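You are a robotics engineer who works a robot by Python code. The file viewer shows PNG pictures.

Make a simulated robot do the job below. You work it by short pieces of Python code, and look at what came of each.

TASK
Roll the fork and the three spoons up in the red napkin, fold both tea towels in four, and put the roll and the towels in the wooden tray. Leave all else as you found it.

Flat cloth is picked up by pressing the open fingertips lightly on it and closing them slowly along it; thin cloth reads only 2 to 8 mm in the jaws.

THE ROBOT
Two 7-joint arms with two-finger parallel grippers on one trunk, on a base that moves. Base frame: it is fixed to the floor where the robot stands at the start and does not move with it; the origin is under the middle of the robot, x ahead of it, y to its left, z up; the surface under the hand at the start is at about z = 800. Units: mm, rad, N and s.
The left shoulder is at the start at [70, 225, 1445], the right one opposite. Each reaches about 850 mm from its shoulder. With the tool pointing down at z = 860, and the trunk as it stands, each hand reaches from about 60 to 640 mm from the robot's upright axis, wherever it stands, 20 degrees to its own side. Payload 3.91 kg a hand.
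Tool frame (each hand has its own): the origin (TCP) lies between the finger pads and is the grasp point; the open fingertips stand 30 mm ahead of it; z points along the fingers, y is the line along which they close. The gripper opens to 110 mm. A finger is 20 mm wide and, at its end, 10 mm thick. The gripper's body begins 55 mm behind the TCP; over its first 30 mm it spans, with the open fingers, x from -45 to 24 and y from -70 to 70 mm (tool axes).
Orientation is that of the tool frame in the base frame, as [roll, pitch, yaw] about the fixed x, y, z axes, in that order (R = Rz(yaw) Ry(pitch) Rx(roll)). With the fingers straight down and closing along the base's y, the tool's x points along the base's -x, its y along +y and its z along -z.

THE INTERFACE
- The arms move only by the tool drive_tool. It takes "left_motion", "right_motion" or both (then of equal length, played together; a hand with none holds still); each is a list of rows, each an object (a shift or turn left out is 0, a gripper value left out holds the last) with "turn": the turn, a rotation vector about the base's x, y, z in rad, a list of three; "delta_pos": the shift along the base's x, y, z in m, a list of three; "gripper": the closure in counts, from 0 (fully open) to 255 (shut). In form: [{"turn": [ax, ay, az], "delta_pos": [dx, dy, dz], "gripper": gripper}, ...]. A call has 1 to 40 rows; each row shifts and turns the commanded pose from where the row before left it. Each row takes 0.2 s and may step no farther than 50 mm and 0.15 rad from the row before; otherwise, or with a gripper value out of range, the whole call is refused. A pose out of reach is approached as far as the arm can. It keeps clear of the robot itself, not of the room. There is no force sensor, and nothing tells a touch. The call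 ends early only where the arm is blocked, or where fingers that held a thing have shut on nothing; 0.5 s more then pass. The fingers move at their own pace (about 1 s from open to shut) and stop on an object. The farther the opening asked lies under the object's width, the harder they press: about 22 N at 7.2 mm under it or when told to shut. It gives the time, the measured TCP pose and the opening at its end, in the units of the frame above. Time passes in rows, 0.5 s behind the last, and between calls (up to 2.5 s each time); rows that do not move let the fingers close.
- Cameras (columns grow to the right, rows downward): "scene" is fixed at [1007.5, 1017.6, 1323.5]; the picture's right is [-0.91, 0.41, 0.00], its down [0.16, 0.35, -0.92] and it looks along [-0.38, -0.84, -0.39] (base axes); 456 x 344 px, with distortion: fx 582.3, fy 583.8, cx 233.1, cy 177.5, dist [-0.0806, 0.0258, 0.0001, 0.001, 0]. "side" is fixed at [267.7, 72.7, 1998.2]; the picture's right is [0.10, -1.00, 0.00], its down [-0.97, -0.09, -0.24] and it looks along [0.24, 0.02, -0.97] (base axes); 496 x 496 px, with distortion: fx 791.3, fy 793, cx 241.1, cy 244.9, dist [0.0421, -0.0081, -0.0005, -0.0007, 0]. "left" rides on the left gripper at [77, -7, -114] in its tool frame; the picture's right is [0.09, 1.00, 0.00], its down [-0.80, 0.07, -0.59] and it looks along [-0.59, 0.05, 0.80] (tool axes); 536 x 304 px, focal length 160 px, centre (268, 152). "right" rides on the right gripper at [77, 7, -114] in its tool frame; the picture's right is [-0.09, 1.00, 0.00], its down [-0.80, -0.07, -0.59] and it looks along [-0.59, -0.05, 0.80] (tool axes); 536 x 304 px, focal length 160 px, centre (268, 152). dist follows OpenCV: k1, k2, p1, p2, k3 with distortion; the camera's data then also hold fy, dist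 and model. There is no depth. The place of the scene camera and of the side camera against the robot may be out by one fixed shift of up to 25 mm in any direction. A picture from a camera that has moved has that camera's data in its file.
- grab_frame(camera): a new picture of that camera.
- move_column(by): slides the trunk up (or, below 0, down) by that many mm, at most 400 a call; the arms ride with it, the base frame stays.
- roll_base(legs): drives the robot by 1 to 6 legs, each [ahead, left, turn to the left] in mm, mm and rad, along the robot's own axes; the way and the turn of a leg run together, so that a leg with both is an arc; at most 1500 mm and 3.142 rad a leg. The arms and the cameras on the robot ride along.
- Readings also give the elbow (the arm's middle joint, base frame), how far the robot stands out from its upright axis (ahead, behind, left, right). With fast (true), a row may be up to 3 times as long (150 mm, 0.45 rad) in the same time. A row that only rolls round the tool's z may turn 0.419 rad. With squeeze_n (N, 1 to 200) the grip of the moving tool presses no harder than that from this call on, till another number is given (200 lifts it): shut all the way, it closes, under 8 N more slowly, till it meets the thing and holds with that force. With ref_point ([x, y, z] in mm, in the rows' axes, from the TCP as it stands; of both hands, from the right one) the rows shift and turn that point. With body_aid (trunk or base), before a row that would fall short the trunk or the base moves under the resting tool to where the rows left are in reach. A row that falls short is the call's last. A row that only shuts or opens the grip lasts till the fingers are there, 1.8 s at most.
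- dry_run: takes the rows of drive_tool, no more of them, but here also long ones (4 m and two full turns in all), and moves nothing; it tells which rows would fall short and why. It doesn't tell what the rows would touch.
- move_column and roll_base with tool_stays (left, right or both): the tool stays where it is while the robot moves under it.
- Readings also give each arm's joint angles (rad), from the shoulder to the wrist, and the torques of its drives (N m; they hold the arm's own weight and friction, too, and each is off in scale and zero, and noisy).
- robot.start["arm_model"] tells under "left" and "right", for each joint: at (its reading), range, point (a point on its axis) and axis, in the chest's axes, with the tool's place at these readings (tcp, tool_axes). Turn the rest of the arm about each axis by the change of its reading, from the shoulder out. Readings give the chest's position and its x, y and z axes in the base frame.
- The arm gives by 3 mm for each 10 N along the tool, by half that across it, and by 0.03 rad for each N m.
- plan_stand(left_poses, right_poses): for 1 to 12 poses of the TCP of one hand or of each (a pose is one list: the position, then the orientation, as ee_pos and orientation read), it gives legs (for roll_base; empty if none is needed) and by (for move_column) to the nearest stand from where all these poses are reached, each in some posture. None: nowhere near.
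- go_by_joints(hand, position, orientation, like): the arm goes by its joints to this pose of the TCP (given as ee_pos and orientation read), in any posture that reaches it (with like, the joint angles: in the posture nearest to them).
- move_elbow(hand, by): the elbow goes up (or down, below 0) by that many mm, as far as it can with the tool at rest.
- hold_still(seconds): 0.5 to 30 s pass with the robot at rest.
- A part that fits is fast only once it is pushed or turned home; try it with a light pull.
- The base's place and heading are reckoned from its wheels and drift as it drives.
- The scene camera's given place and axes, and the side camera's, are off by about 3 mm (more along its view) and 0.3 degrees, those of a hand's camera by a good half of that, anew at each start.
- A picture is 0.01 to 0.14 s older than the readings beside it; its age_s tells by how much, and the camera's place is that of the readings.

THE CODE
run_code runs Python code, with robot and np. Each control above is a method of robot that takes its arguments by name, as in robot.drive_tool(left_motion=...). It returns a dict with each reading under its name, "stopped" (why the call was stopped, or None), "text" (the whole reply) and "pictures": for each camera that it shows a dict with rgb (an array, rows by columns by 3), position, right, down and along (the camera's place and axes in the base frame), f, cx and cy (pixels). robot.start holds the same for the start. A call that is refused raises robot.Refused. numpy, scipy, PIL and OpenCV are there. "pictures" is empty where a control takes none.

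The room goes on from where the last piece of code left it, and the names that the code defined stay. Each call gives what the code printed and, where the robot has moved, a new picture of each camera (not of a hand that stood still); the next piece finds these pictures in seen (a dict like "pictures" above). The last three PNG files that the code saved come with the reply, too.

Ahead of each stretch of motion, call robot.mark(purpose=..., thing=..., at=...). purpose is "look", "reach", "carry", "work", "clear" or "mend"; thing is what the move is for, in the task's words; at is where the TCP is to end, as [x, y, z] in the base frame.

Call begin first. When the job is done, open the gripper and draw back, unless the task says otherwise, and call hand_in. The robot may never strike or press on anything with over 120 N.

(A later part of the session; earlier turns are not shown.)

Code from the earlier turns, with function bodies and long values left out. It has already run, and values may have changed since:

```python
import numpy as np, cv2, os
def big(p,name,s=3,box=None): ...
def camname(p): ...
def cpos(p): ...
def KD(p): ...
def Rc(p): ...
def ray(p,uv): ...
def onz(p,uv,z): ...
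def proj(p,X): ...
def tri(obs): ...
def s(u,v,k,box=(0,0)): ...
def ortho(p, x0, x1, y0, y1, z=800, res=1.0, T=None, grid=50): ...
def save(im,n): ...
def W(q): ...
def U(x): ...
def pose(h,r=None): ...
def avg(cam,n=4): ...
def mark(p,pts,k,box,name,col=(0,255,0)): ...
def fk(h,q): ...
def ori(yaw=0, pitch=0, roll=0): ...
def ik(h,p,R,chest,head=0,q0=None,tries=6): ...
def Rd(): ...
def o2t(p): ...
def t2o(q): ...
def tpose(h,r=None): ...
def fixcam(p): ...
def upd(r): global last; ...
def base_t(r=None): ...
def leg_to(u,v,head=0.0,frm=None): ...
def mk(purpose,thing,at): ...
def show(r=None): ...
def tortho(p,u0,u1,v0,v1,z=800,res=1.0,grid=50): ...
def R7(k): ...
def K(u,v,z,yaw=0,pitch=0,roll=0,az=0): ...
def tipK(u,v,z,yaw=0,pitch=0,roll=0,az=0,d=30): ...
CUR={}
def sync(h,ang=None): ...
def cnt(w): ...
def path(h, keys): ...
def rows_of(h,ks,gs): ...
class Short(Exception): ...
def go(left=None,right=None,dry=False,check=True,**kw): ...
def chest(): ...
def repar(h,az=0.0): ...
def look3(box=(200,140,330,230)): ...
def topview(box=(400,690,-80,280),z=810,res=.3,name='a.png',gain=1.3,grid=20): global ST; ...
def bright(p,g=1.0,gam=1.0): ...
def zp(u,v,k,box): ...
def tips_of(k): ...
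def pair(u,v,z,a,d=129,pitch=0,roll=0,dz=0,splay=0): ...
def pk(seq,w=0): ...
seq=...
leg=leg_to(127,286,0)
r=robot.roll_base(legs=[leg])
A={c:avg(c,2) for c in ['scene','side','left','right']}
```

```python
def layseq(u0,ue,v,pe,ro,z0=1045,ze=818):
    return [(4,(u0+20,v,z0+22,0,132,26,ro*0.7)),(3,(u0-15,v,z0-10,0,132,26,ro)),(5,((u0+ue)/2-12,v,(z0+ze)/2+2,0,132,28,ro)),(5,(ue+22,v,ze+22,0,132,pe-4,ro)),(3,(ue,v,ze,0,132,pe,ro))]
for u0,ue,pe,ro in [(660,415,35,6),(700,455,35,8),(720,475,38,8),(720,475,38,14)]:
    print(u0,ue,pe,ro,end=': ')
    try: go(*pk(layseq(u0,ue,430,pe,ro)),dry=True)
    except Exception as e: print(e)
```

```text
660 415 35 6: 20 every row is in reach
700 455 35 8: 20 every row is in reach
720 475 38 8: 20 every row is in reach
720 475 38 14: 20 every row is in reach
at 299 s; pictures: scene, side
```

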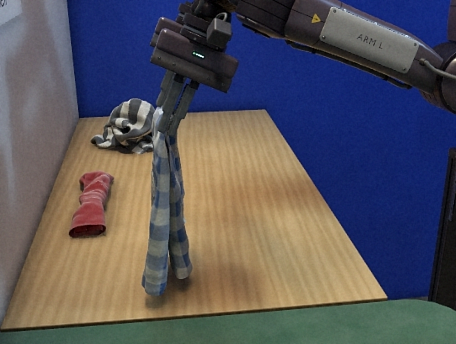

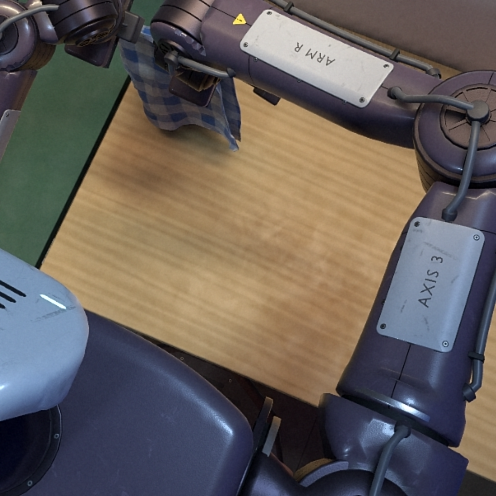

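```python
seq=[(3,(652,429,1056,0,132,25,6)),(3,(612,430,1030,0,132,26,6)),(5,(538,430,950,0,132,27,6)),(6,(436,430,846,0,132,32,6)),(3,(405,430,819,0,132,37,6))]
mk('work','blue tea towel',(387,430,843))
go(*pk(seq))
A={c:avg(c,2) for c in ['scene','side','left','right']}
big(A['scene'],'sc.png',4,box=(130,170,390,344))
big(A['right'],'r.png',3,box=(100,20,400,200))
big(A['left'],'l.png',3,box=(150,20,450,200))
```

```text
left at [386.8 491.4 843.6] err [-0.1 -2.1  0.8] rot [0.  0.  0.1] w 3.3 q [-0.15  0.78 -1.33  1.69  0.86 -0.66 -0.82] tq [0.83, 4.84, 1.43, 4.38, 1.07, 0.22, -0.06]
right at [386.8 359.1 842.9] err [-0.1 -2.4  0.1] rot [0.2 0.  0.1] w 3.7 q [ 0.83 -0.16 -2.38  1.35 -0.53 -1.22  1.4 ] tq [7.63, -4.39, 4.92, 5.23, 0.17, -0.61, -0.1]
at 304 s; pictures: scene, right, left, side, sc.png, r.png, l.png
```

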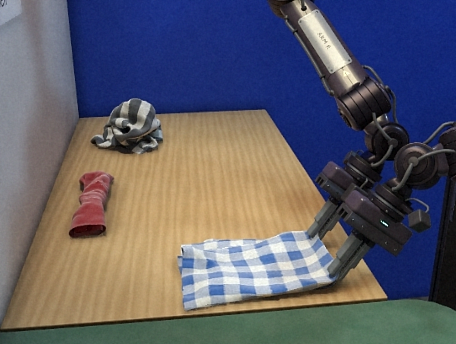

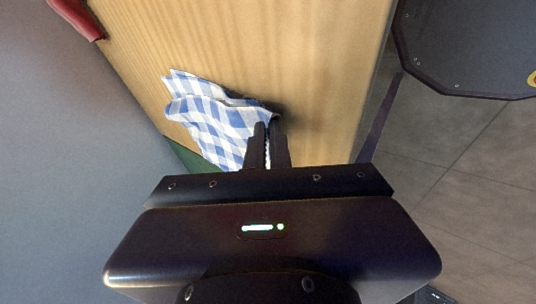

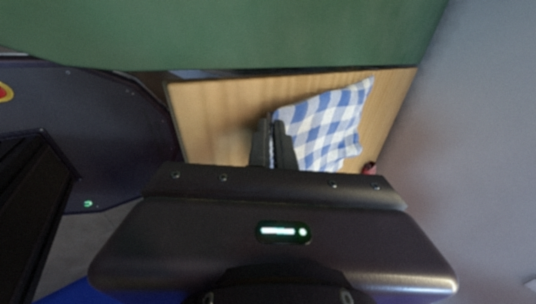

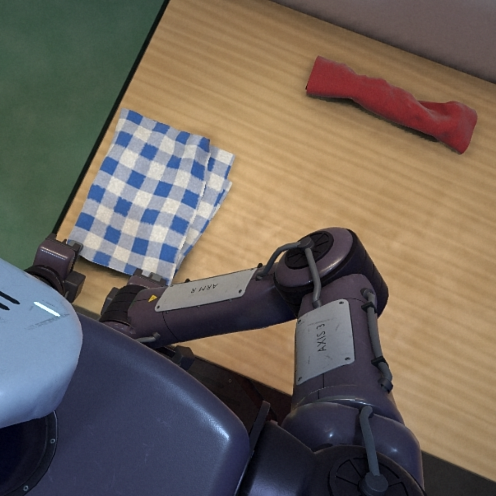

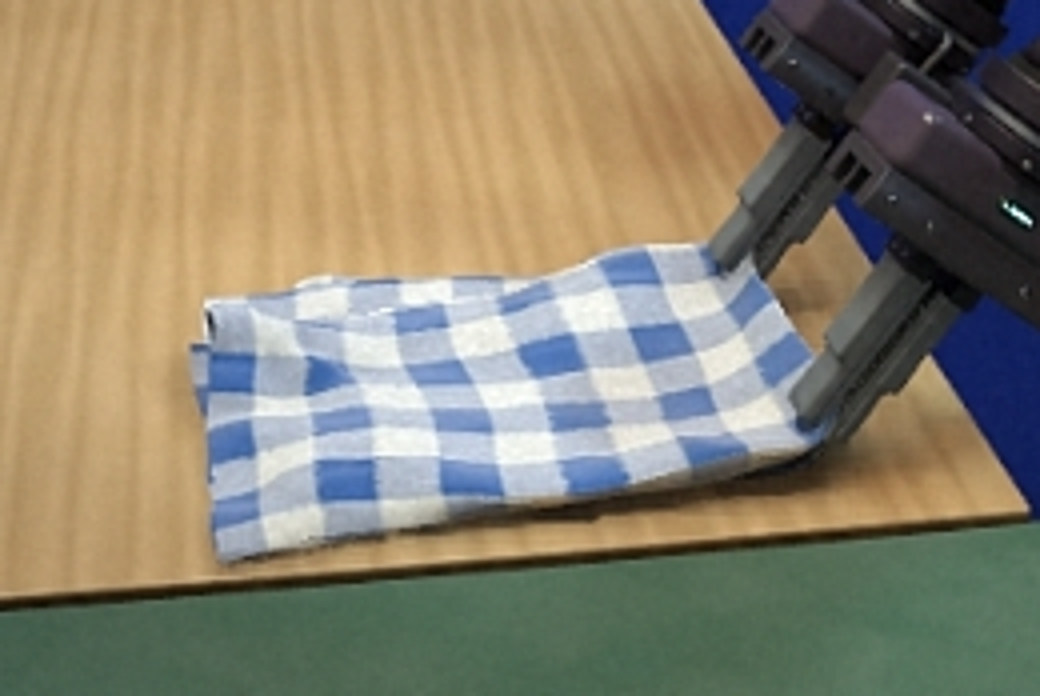

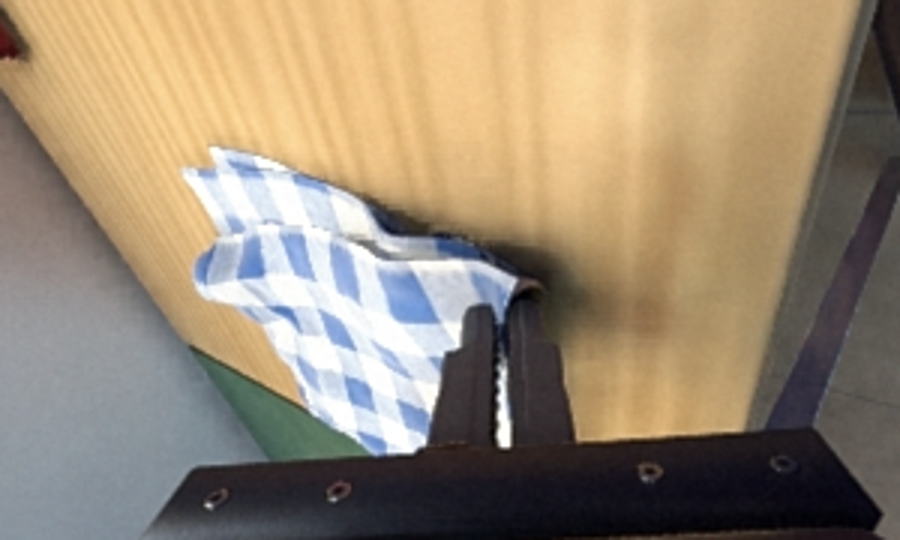

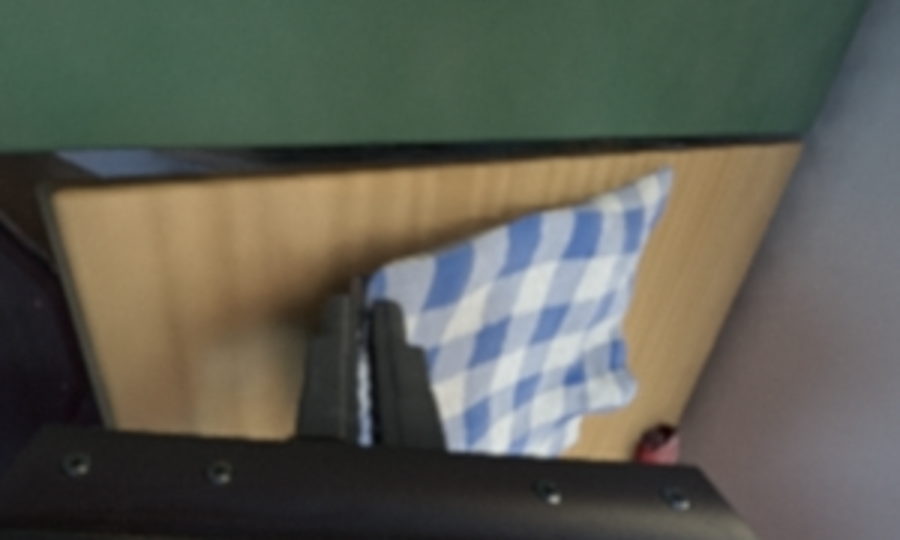

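```python
mk('clear','blue tea towel',(400,400,990))
l0,r0=pair(404,430,818,0,132,37,6); l1,r1=pair(382,430,832,0,132,37,6); l2,r2=pair(378,428,875,0,140,26,5)
L=[(1,l0,0),(4,None,22),(1,None,22),(3,l1,22),(3,l2,30),(6,tipK(450,470,1000,-90,14,0),46)]
Rr=[(1,r0,0),(4,None,22),(1,None,22),(3,r1,22),(3,r2,30),(6,tipK(460,190,990,70,14,0),46)]
go(L,Rr)
A={c:avg(c,3) for c in ['scene','side','left','right']}
big(A['scene'],'sc.png',5,box=(160,200,370,330))
topview(box=(340,700,280,560),z=808,res=0.4,name='top.png',gain=1.15,grid=50)
```

```text
left at [ 442.   468.5 1029.8] err [-0.7 -1.5  0.7] rot [ 0.1  0.1 -0.2] w 46.2 q [-0.45 -0.05  0.13  2.25 -1.32 -1.52 -0.38] tq [2.14, -0.4, -0.52, 6.69, 0.35, 0.22, -0.06]
right at [ 452.6  187.  1019.7] err [-0.1 -3.   0.6] rot [ 0.2 -0.1 -0.2] w 46.6 q [ 0.98  0.65 -1.61  2.1  -1.4  -0.85  1.74] tq [10.04, 0.19, 7.01, 5.71, 0.03, -0.36, -0.03]
at 309 s; pictures: scene, right, left, side, sc.png, top.png
```

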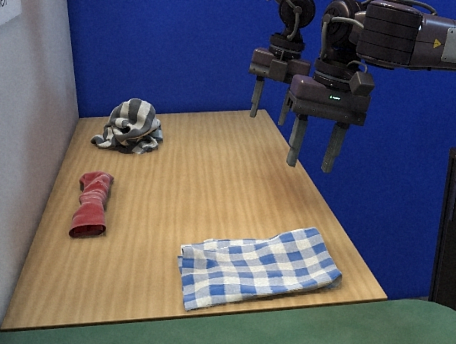

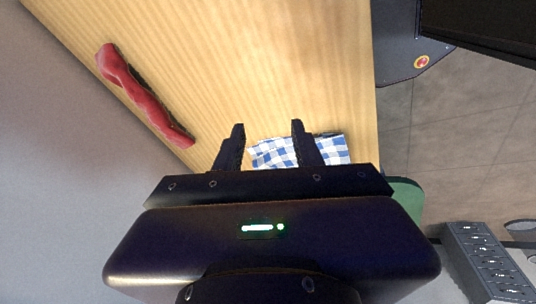

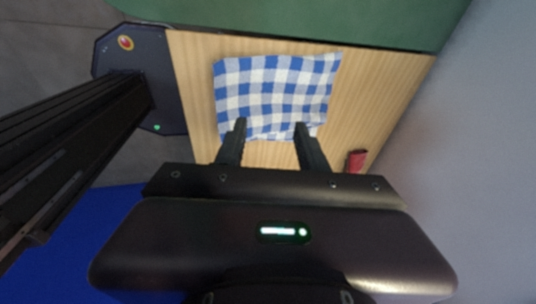

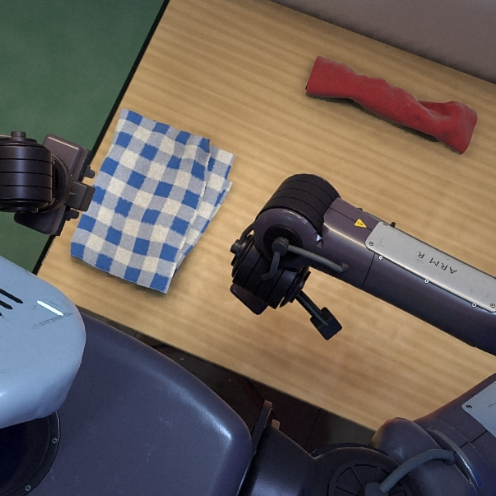

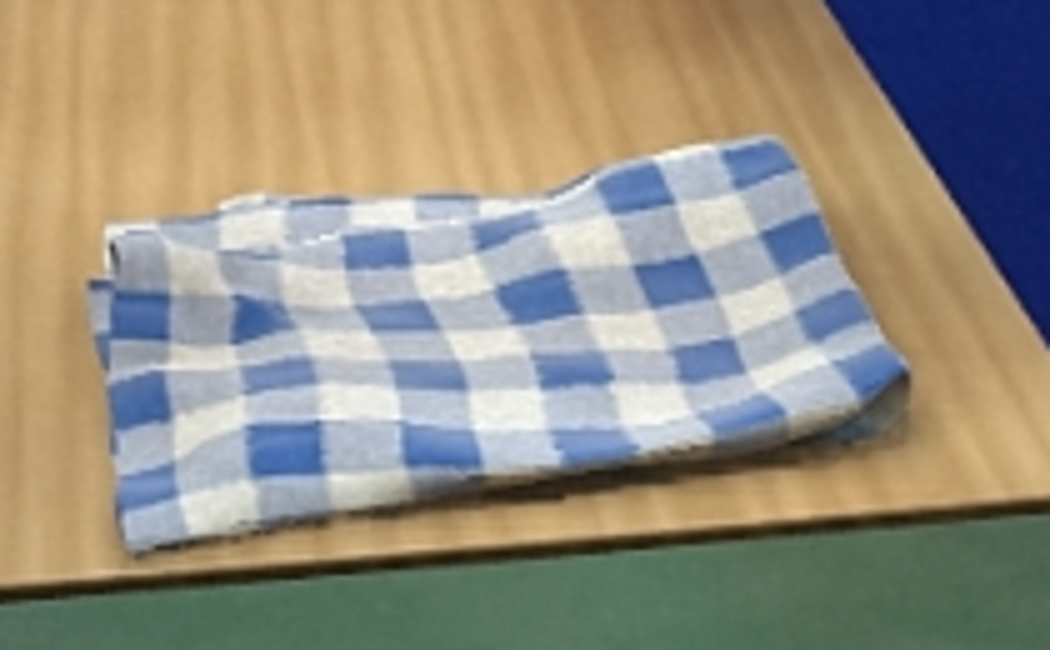

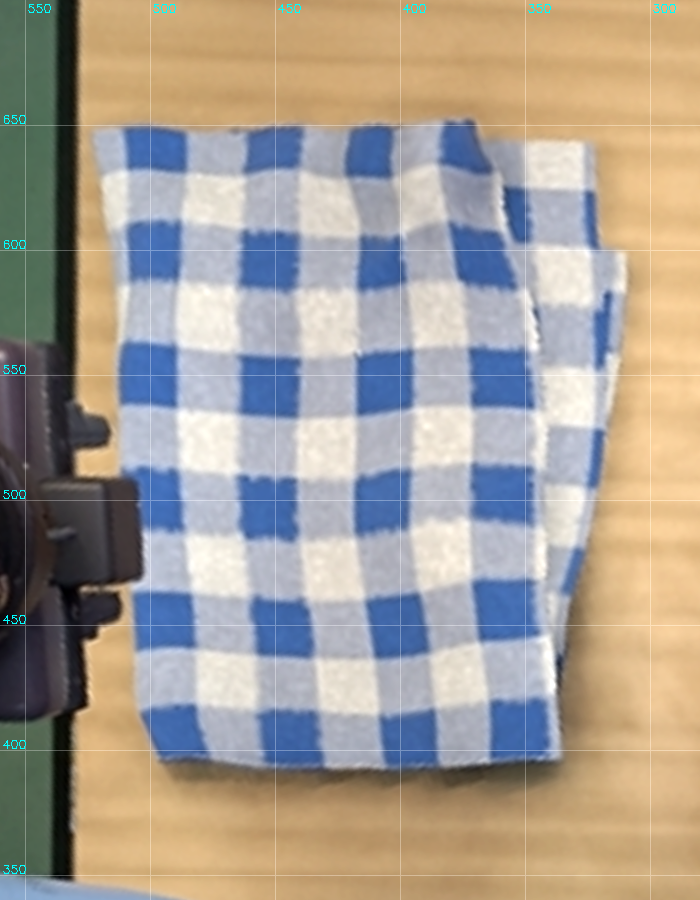

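```python
p=avg('side',10)
big(p,'sd.png',10,box=(165,120,255,240))
save(tortho(fixcam(avg('left',8)),360,700,280,560,z=808,res=0.35,grid=50),'o2.png')
big(avg('scene',10),'sc.png',12,box=(170,225,255,320))
```

```text
at 309 s; pictures: sd.png, o2.png, sc.png
```

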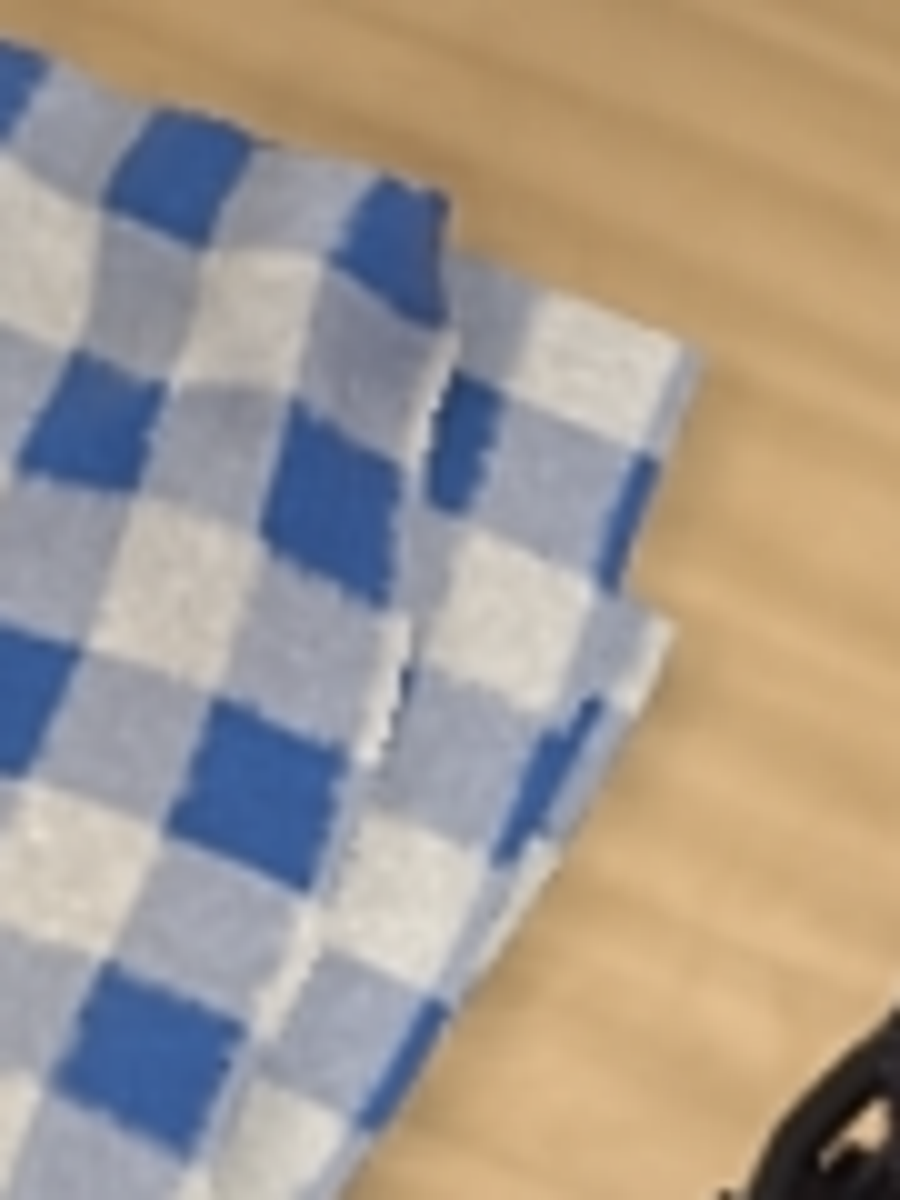

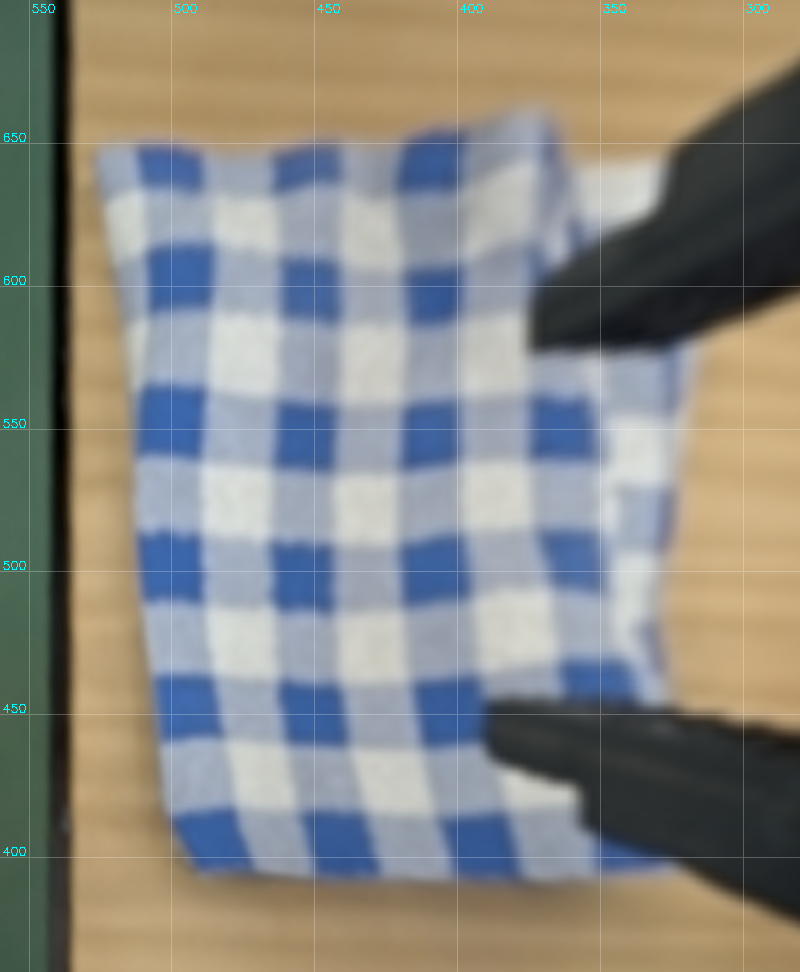

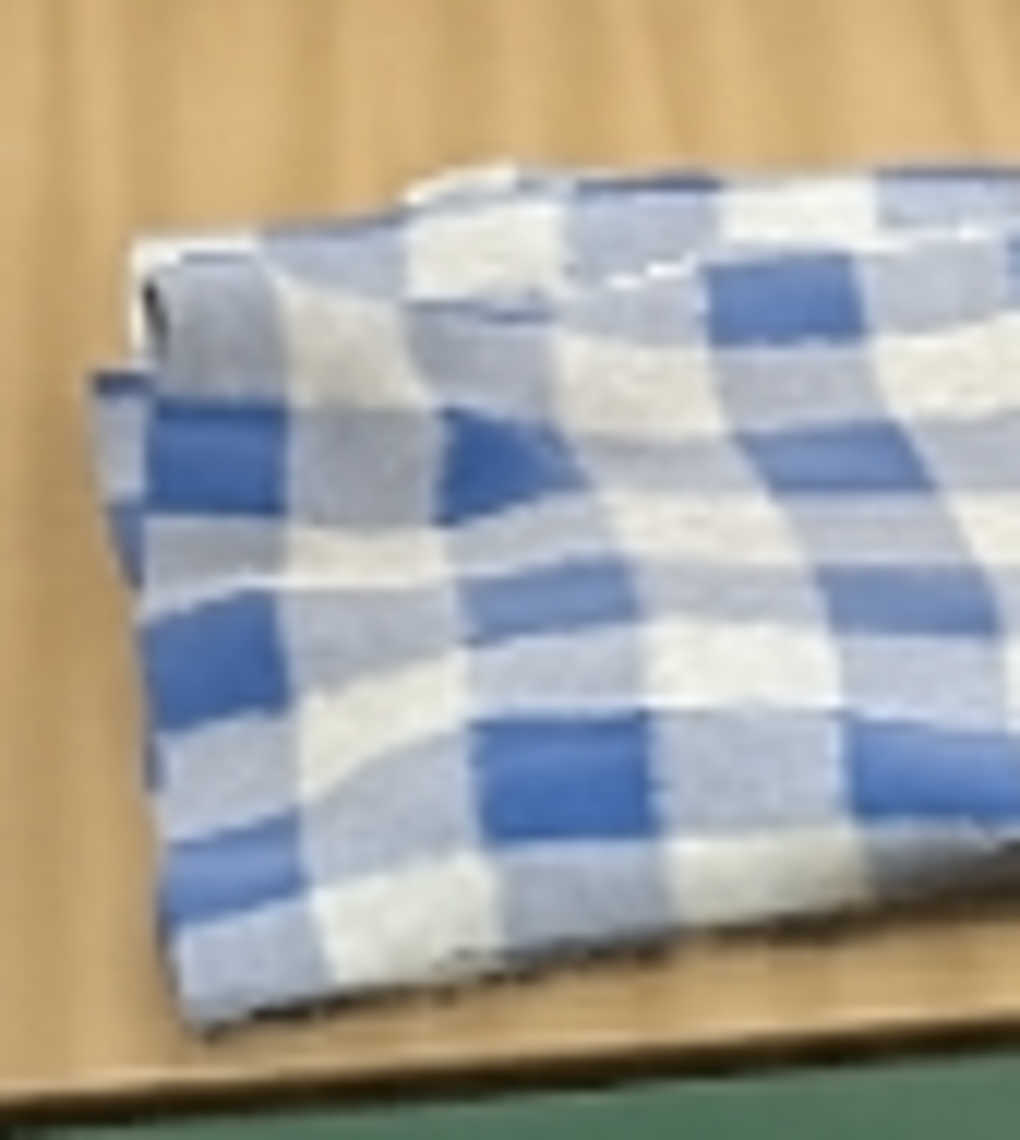

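```python
mk('reach','grey tea towel corner',(640,-130,960))
r=robot.roll_base(legs=[leg_to(127,75,0)]); upd(r); print(r['stopped'])
sync('left'); sync('right'); show()
go(right=[(8,tipK(630,-150,960,10,12,-8),48)])
A={c:avg(c,5) for c in ['scene','side','right']}
G1=fixcam(A['right'])
big(G1,'r.png',3,box=(60,0,420,220))
big(A['scene'],'sc.png',4,box=(60,20,260,200))
```

```text
None
left [ 442.3  253.7 1030.3] z [ 0.24  0.   -0.97] y [ 0.97 -0.    0.24] w 46.2 q [-0.45 -0.05  0.13  2.25 -1.32 -1.52 -0.38] tq [2.15, -0.91, -0.27, 6.38, 0.26, 0.08, -0.09]
right [ 453.   -27.7 1019. ] z [ 0.24  0.   -0.97] y [-0.91  0.34 -0.23] w 46.6 q [ 0.98  0.65 -1.61  2.1  -1.4  -0.85  1.74] tq [10.02, 0.7, 7.34, 6.42, 0.21, -0.27, -0.12]
t 311.6 base [131.97  75.96  -0.  ] chest z 1444.7
stretched 1.16 rows 10
right at [ 623.4 -143.5  989.3] err [-0.3  2.4  0.2] rot [-0.1  0.1  0.2] w 46.6 q [ 1.07  0.73 -1.52  1.56 -1.2  -0.61  2.12] tq [14.48, 1.09, 8.73, 3.46, 0.05, -0.28, -0.1]
at 315 s; pictures: scene, right, left, side, r.png, sc.png
```

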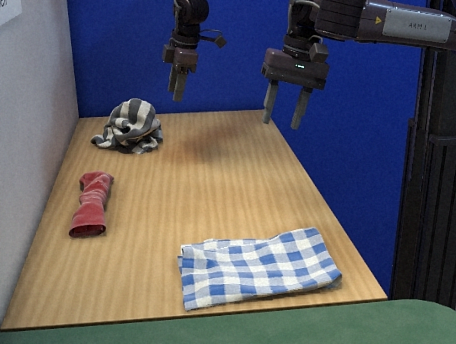

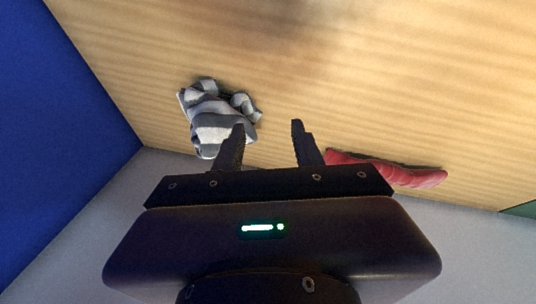

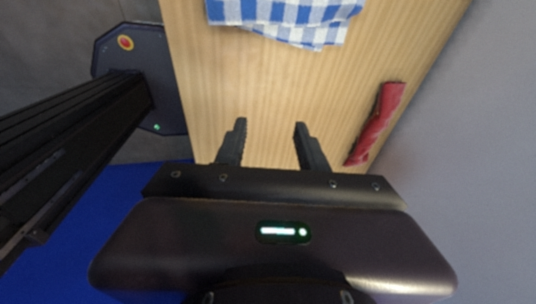

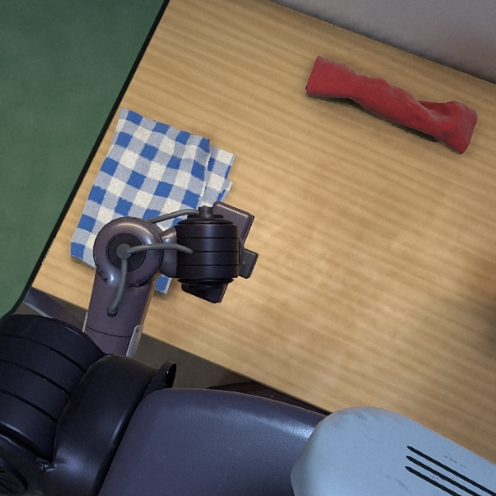

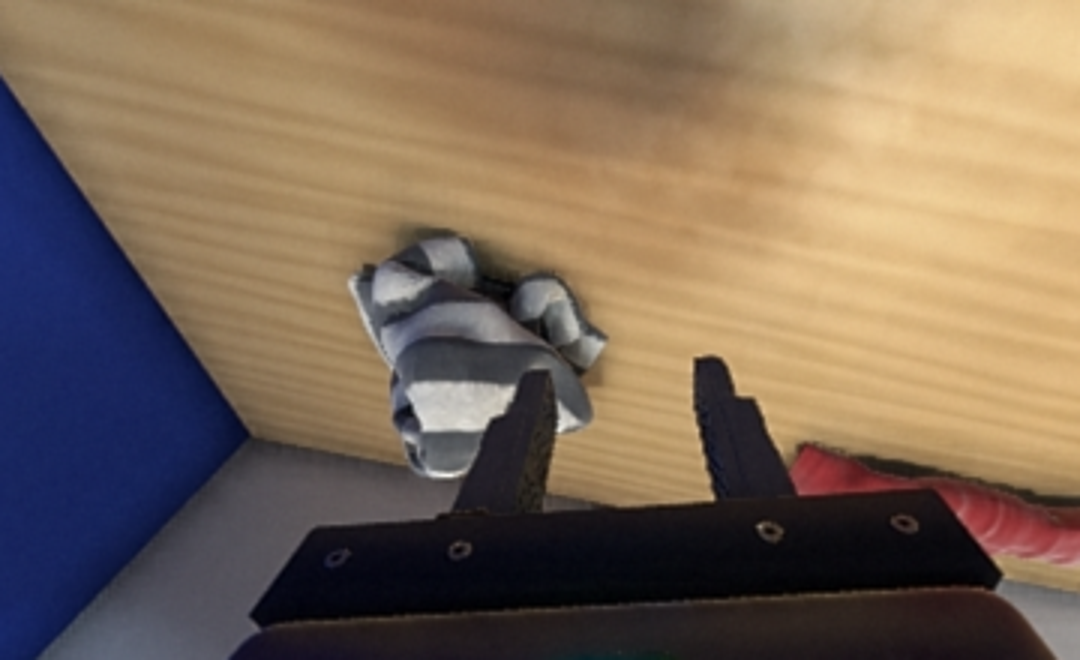

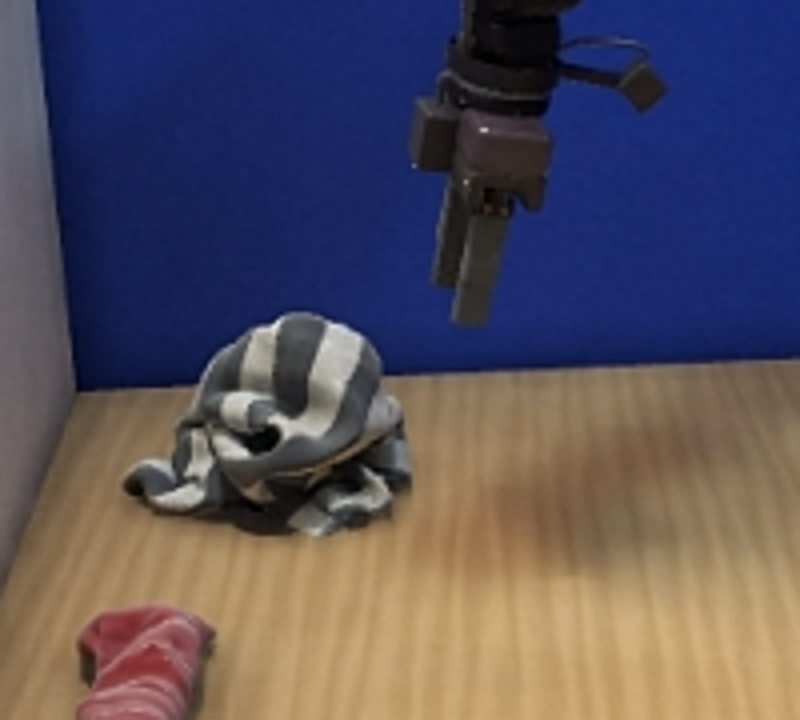

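```python
G1=fixcam(avg('right',12)); GS=avg('scene',12)
bg=(165,65,280,170); bgs=(85,90,175,160)
big(bright(G1,1.1,0.75),'r.png',9,box=bg)
big(bright(GS,1.15,0.7),'g.png',12,box=bgs)
# calibration check: roll's right end corner and table features in hand cam against top cam
save(tortho(G1,560,930,-400,100,z=803,res=0.5,grid=50),'o1.png')
```

```text
at 315 s; pictures: r.png, g.png, o1.png
```

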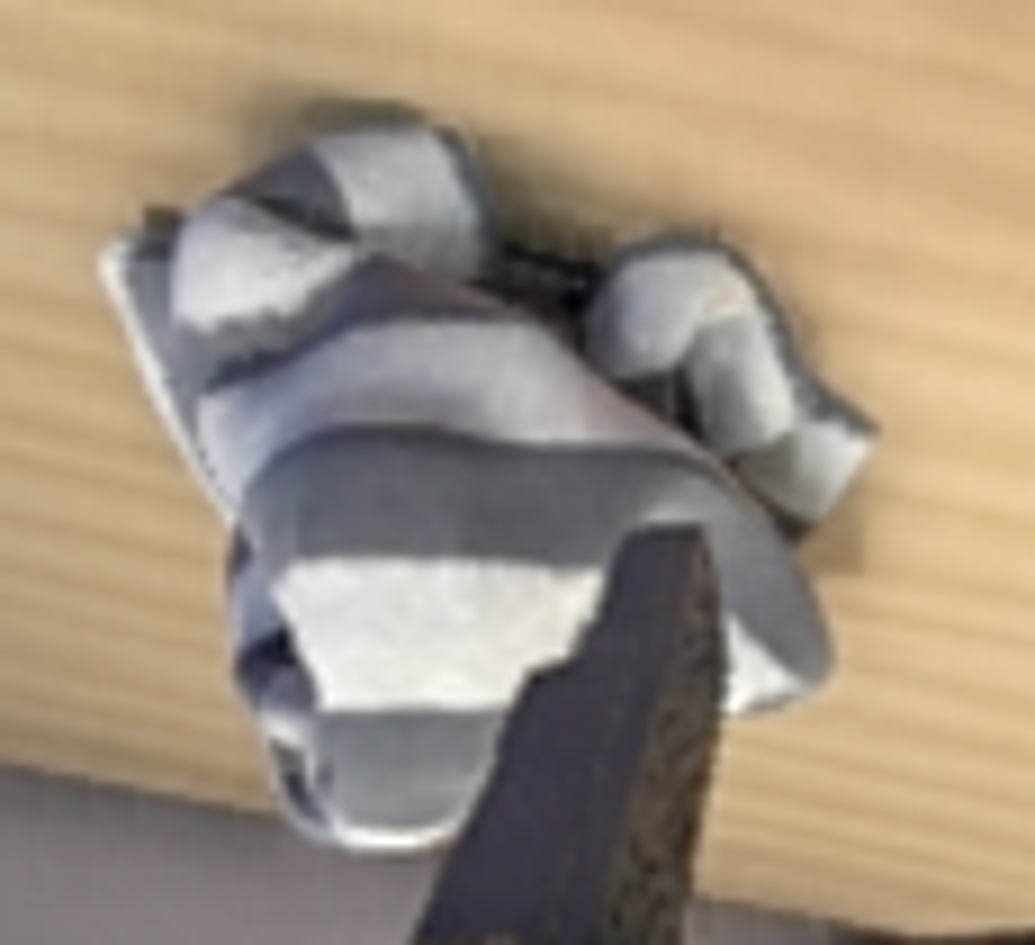

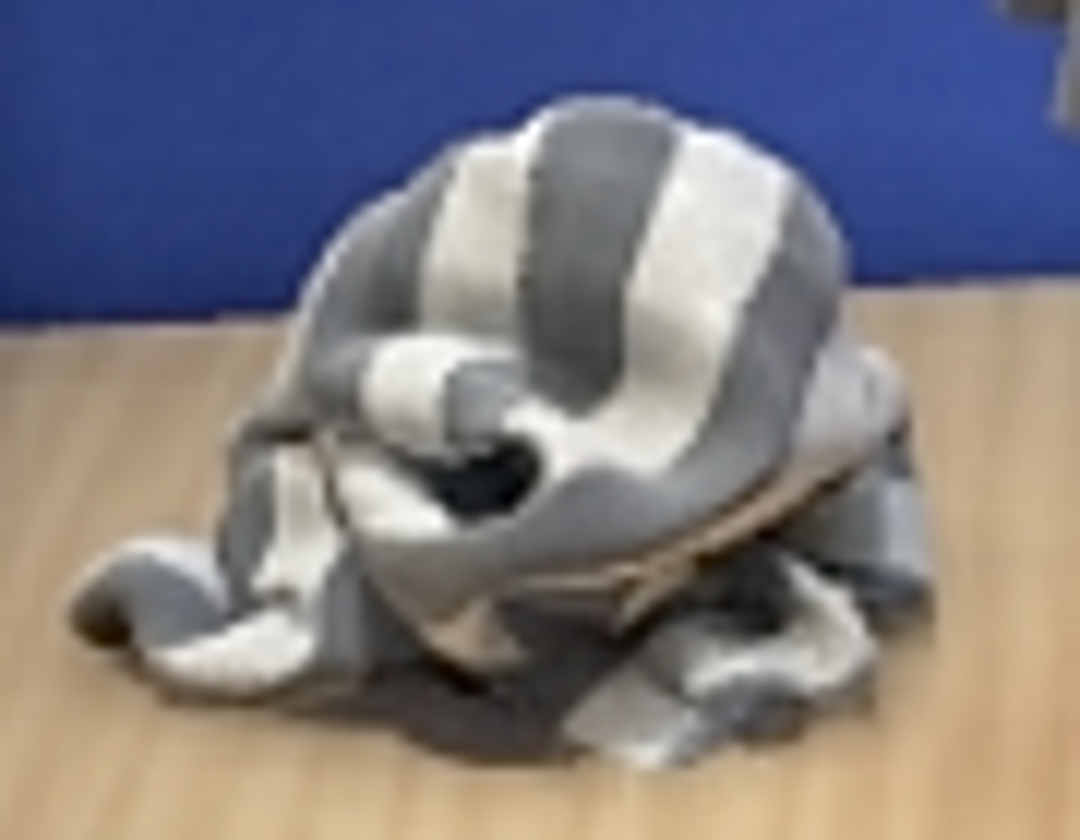

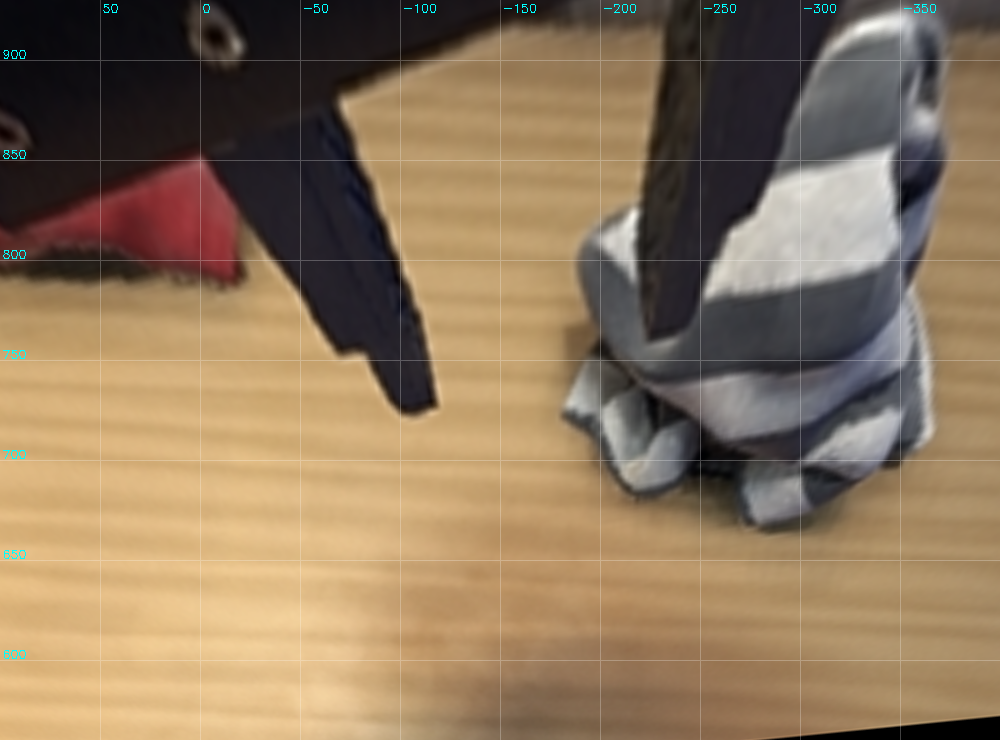

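```python
show()
pts={'corner':((878,432),(668,765)),'white end a':((868,447),(645,770)),'white end b':((815,525),(565,728)),'valley':((795,420),(695,705)),'valley b':((735,460),(640,668)),'arch':((775,370),(760,672)),'lobe':((740,285),(860,650)),'lobe top':((690,335),(800,575)),'big lobe':((830,660),(400,560)),'r lobe':((470,200),(915,520))}
for n,(a,b) in pts.items():
    X,e=tri([(G1,s(*a,9,bg)),(GS,s(*b,12,bgs))]); print(n,U(X).round(0),np.round(e,1).tolist())
pt=avg('side',3)
print(U(onz(pt,(465,153),803)).round(0))
```

```text
left [ 442.1  254.8 1030.2] z [ 0.24  0.   -0.97] y [ 0.97 -0.    0.24] w 46.2 q [-0.45 -0.04  0.13  2.26 -1.32 -1.52 -0.38] tq [2.02, -0.95, -0.04, 6.61, 0.3, 0.09, -0.08]
right [ 623.4 -143.5  989.3] z [ 0.21 -0.14 -0.97] y [-0.17  0.97 -0.17] w 46.6 q [ 1.07  0.73 -1.52  1.56 -1.2  -0.61  2.12] tq [14.48, 1.09, 8.73, 3.46, 0.05, -0.28, -0.1]
t 314.7 base [131.97  75.96  -0.  ] chest z 1444.7
corner [ 722. -177.  799.] [[0.3, -0.9], [-0.6, -0.4]]
white end a [ 727. -179.  798.] [[0.3, -1.0], [-0.7, -0.5]]
white end b [ 745. -189.  806.] [[0.5, -1.5], [-1.1, -0.9]]
valley [ 716. -195.  807.] [[0.4, -1.2], [-0.8, -0.6]]
valley b [ 727. -208.  811.] [[0.3, -1.0], [-0.7, -0.5]]
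arch [ 701. -198.  812.] [[0.3, -1.0], [-0.7, -0.5]]
lobe [ 680. -205.  814.] [[0.5, -1.6], [-1.0, -0.6]]
lobe top [ 689. -214.  827.] [[-0.1, 0.3], [0.2, 0.1]]
big lobe [ 770. -181.  841.] [[-1.1, 3.0], [2.0, 1.8]]
r lobe [ 665. -257.  826.] [[0.3, -1.1], [-0.6, -0.4]]
[786. -16. 803.]
at 315 s; pictures: none, as the robot has not moved
```

```python
mk('reach','grey tea towel corner',(722,-181,831))
go(right=[(5,tipK(690,-155,870,70,24,0,-35),0),(4,tipK(725,-184,820,90,28,0,-45),0)])
G2=fixcam(avg('right',6)); GS=avg('scene',6)
big(bright(G2,1.1,0.75),'r.png',5,box=(160,30,380,190))
big(bright(GS,1.15,0.7),'g.png',10,box=(95,90,195,170))
```

```text
right at [ 715.6 -171.6  846.5] err [0.6 2.4 0. ] rot [-0.1  0.1  0.3] w 0.0 q [ 0.99  0.24 -1.87  0.65 -0.7  -0.5   1.23] tq [17.52, 0.5, 4.23, 0.36, 0.47, -0.54, -0.02]
at 317 s; pictures: scene, right, side, r.png, g.png
```

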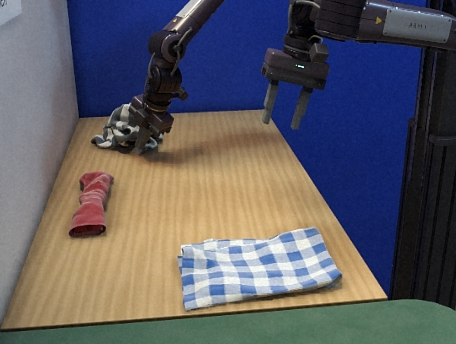

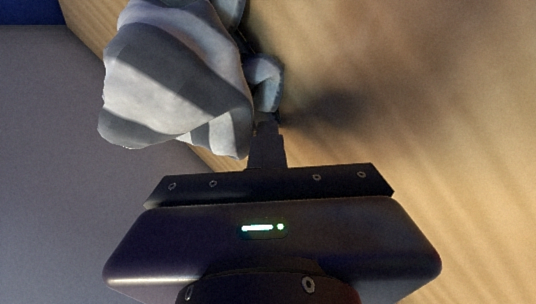

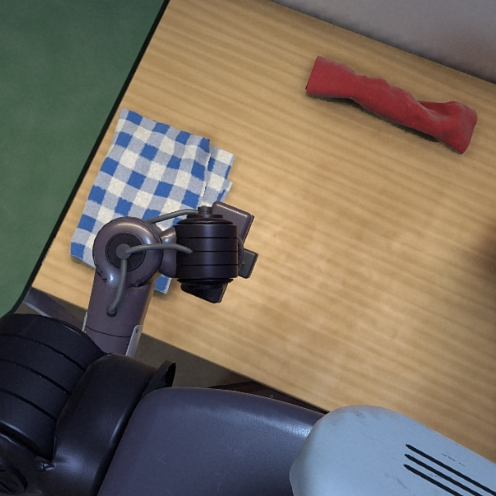

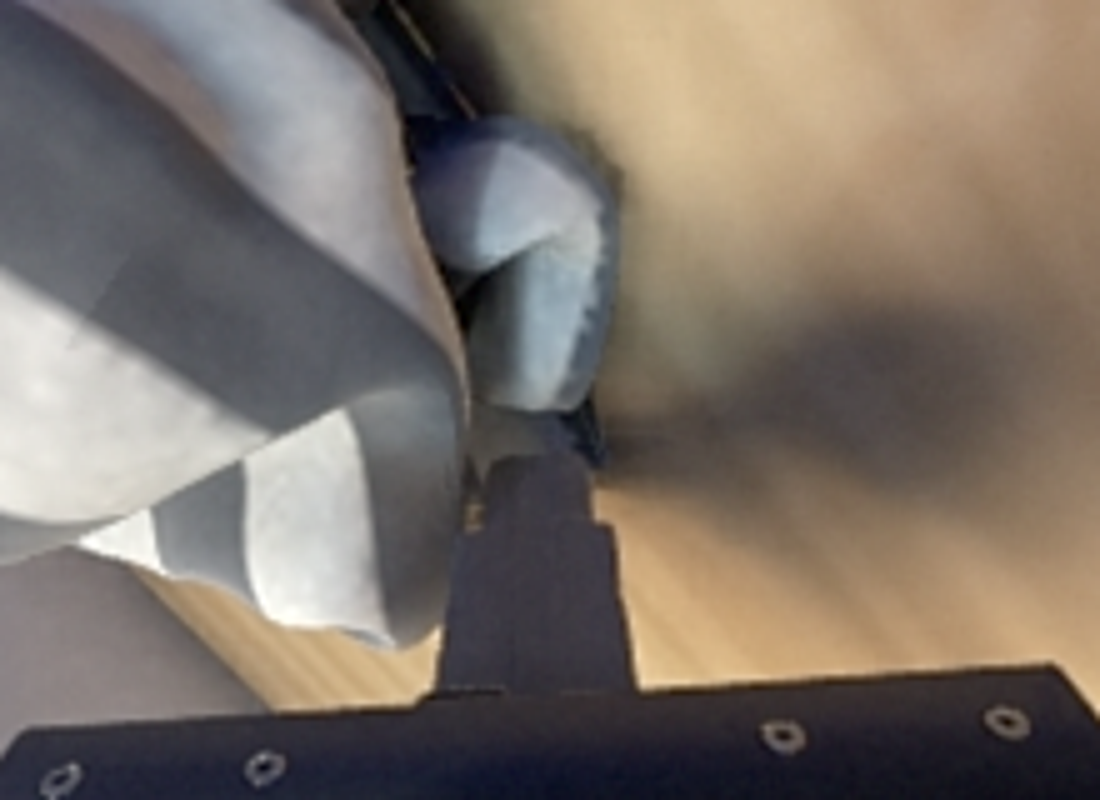

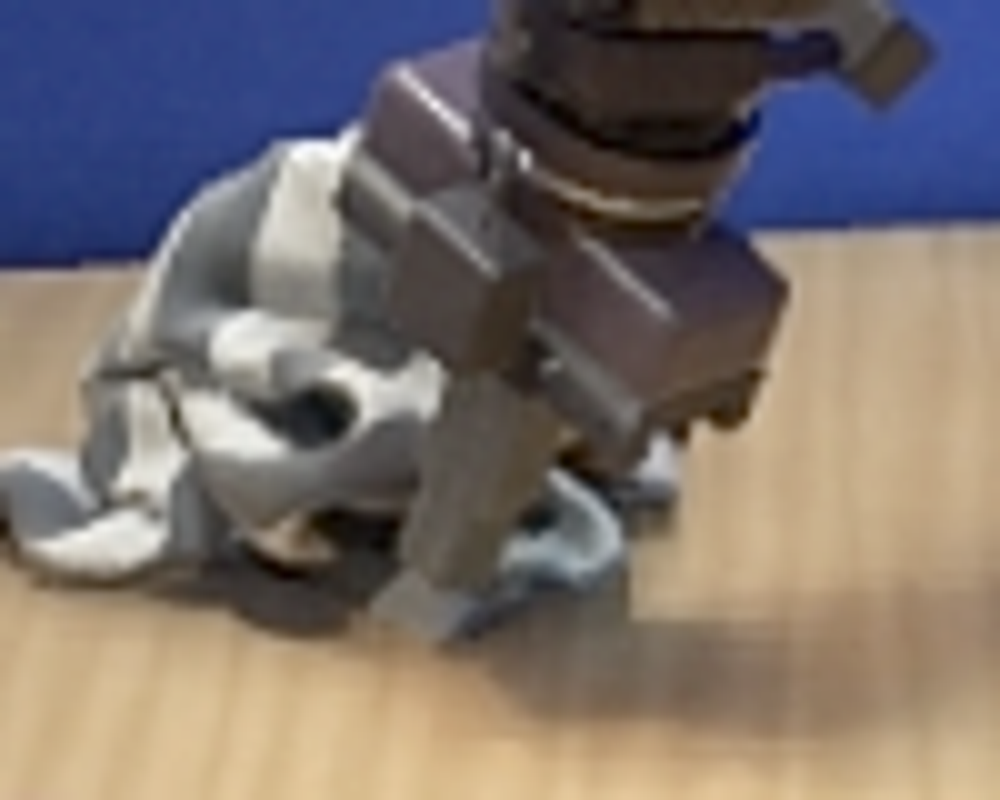

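```python
bq=(160,30,380,190)
print('corner',U(onz(G2,s(605,466,5,bq),802)).round(0), 'tip mid', U(onz(G2,s(537,458,5,bq),821)).round(0))
print(tips_of(CUR['right'])+10*R7(CUR['right'])[:,0])
mk('work','grey tea towel corner',(692,-97,831))
go(right=[(3,tipK(732,-193,803.5,90,28,0,-45),0),(1,None,0),(9,tipK(700,-108,803.5,90,28,0,-45),0),(1,None,0)])
G2=fixcam(avg('right',4)); GS=avg('scene',4)
big(bright(G2,1.1,0.75),'r.png',5,box=(130,0,350,190))
big(bright(GS,1.15,0.7),'g.png',8,box=(85,85,210,180))
```

```text
corner [ 722. -176.  802.] tip mid [ 719. -187.  821.]
[ 717.93 -191.07  820.  ]
right at [691.9 -95.8 832.8] err [1.8 2.2 2.8] rot [-0.3 -0.1  0.2] w 0.0 q [ 0.93  0.08 -1.86  0.58 -0.74 -0.58  1.3 ] tq [13.6, -2.03, 4.24, 2.87, 0.23, 0.45, -0.02]
at 320 s; pictures: scene, right, side, r.png, g.png
```

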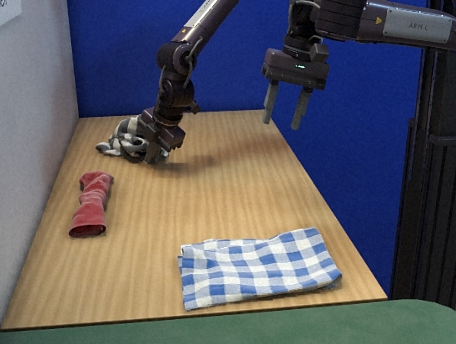

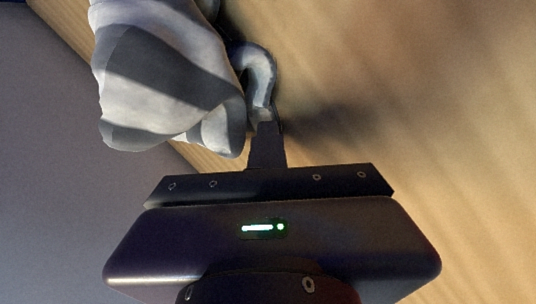

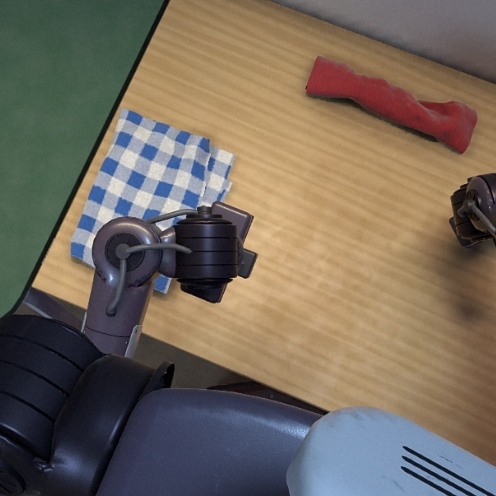

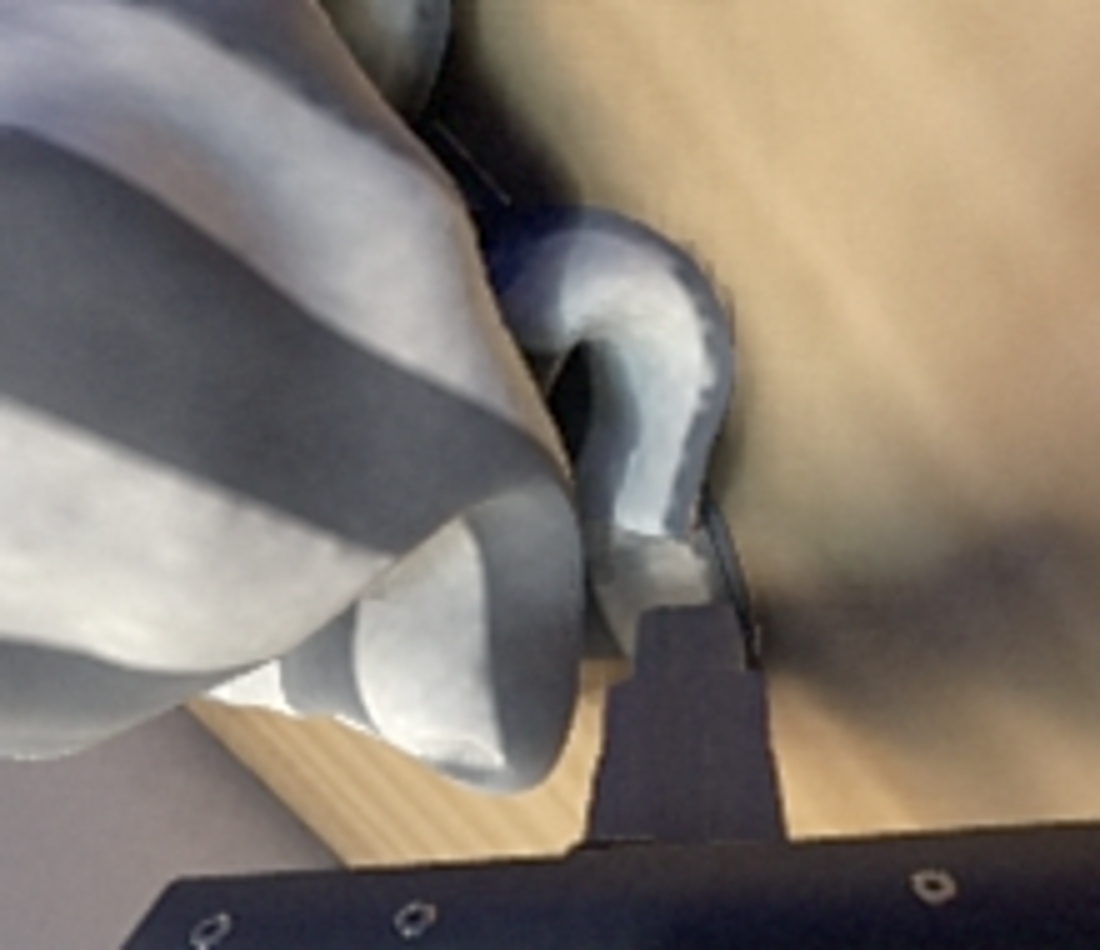

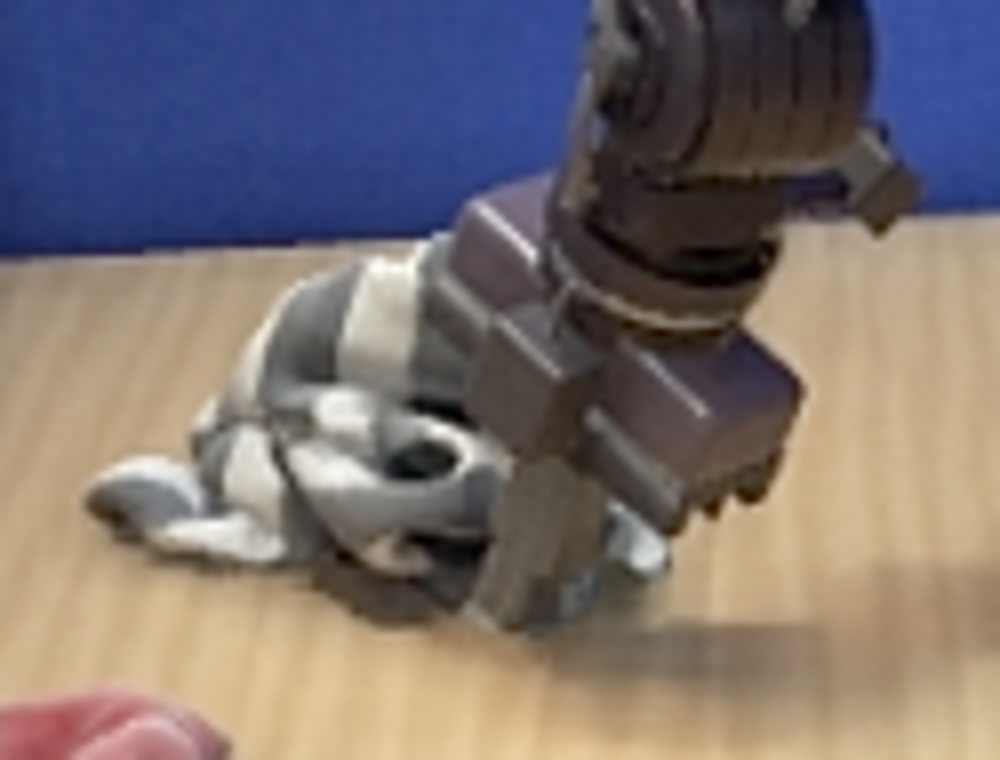

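```python
piv=np.array([693.8,-101.8,799.3])
def pinK(piv,w,pitch,roll,az=-45,yaw=90):
    R=R7(K(0,0,0,yaw,pitch,roll,az))
    c=piv-(w/2+10)*R[:,1]+np.array([0,0,10*abs(R[2,0])])
    return tipK(*c,yaw,pitch,roll,az)
print(pinK(piv,0,28,0),CUR['right'])
go(right=[(5,pinK(piv,36,21,5),(36,)),(6,pinK(piv,80,14,10),(80,)),(1,None,80)])
G2=fixcam(avg('right',4)); GS=avg('scene',4)
big(bright(G2,1.1,0.75),'r.png',4,box=(100,0,380,190))
big(bright(GS,1.15,0.7),'g.png',8,box=(75,85,200,180))
```

```text
[690.08 -98.08 830.48  90.    28.     0.   -45.  ] [690.04 -98.04 829.99  90.    28.     0.   -45.  ]
right at [ 718.8 -132.3  844.1] err [0.9 3.8 2.5] rot [ 0.1  0.2 -0.1] w 79.2 q [ 0.98  0.29 -1.78  0.67 -0.64 -0.23  1.18] tq [15.4, 1.14, 4.31, 0.26, 0.32, -0.26, -0.09]
at 323 s; pictures: scene, right, side, r.png, g.png
```

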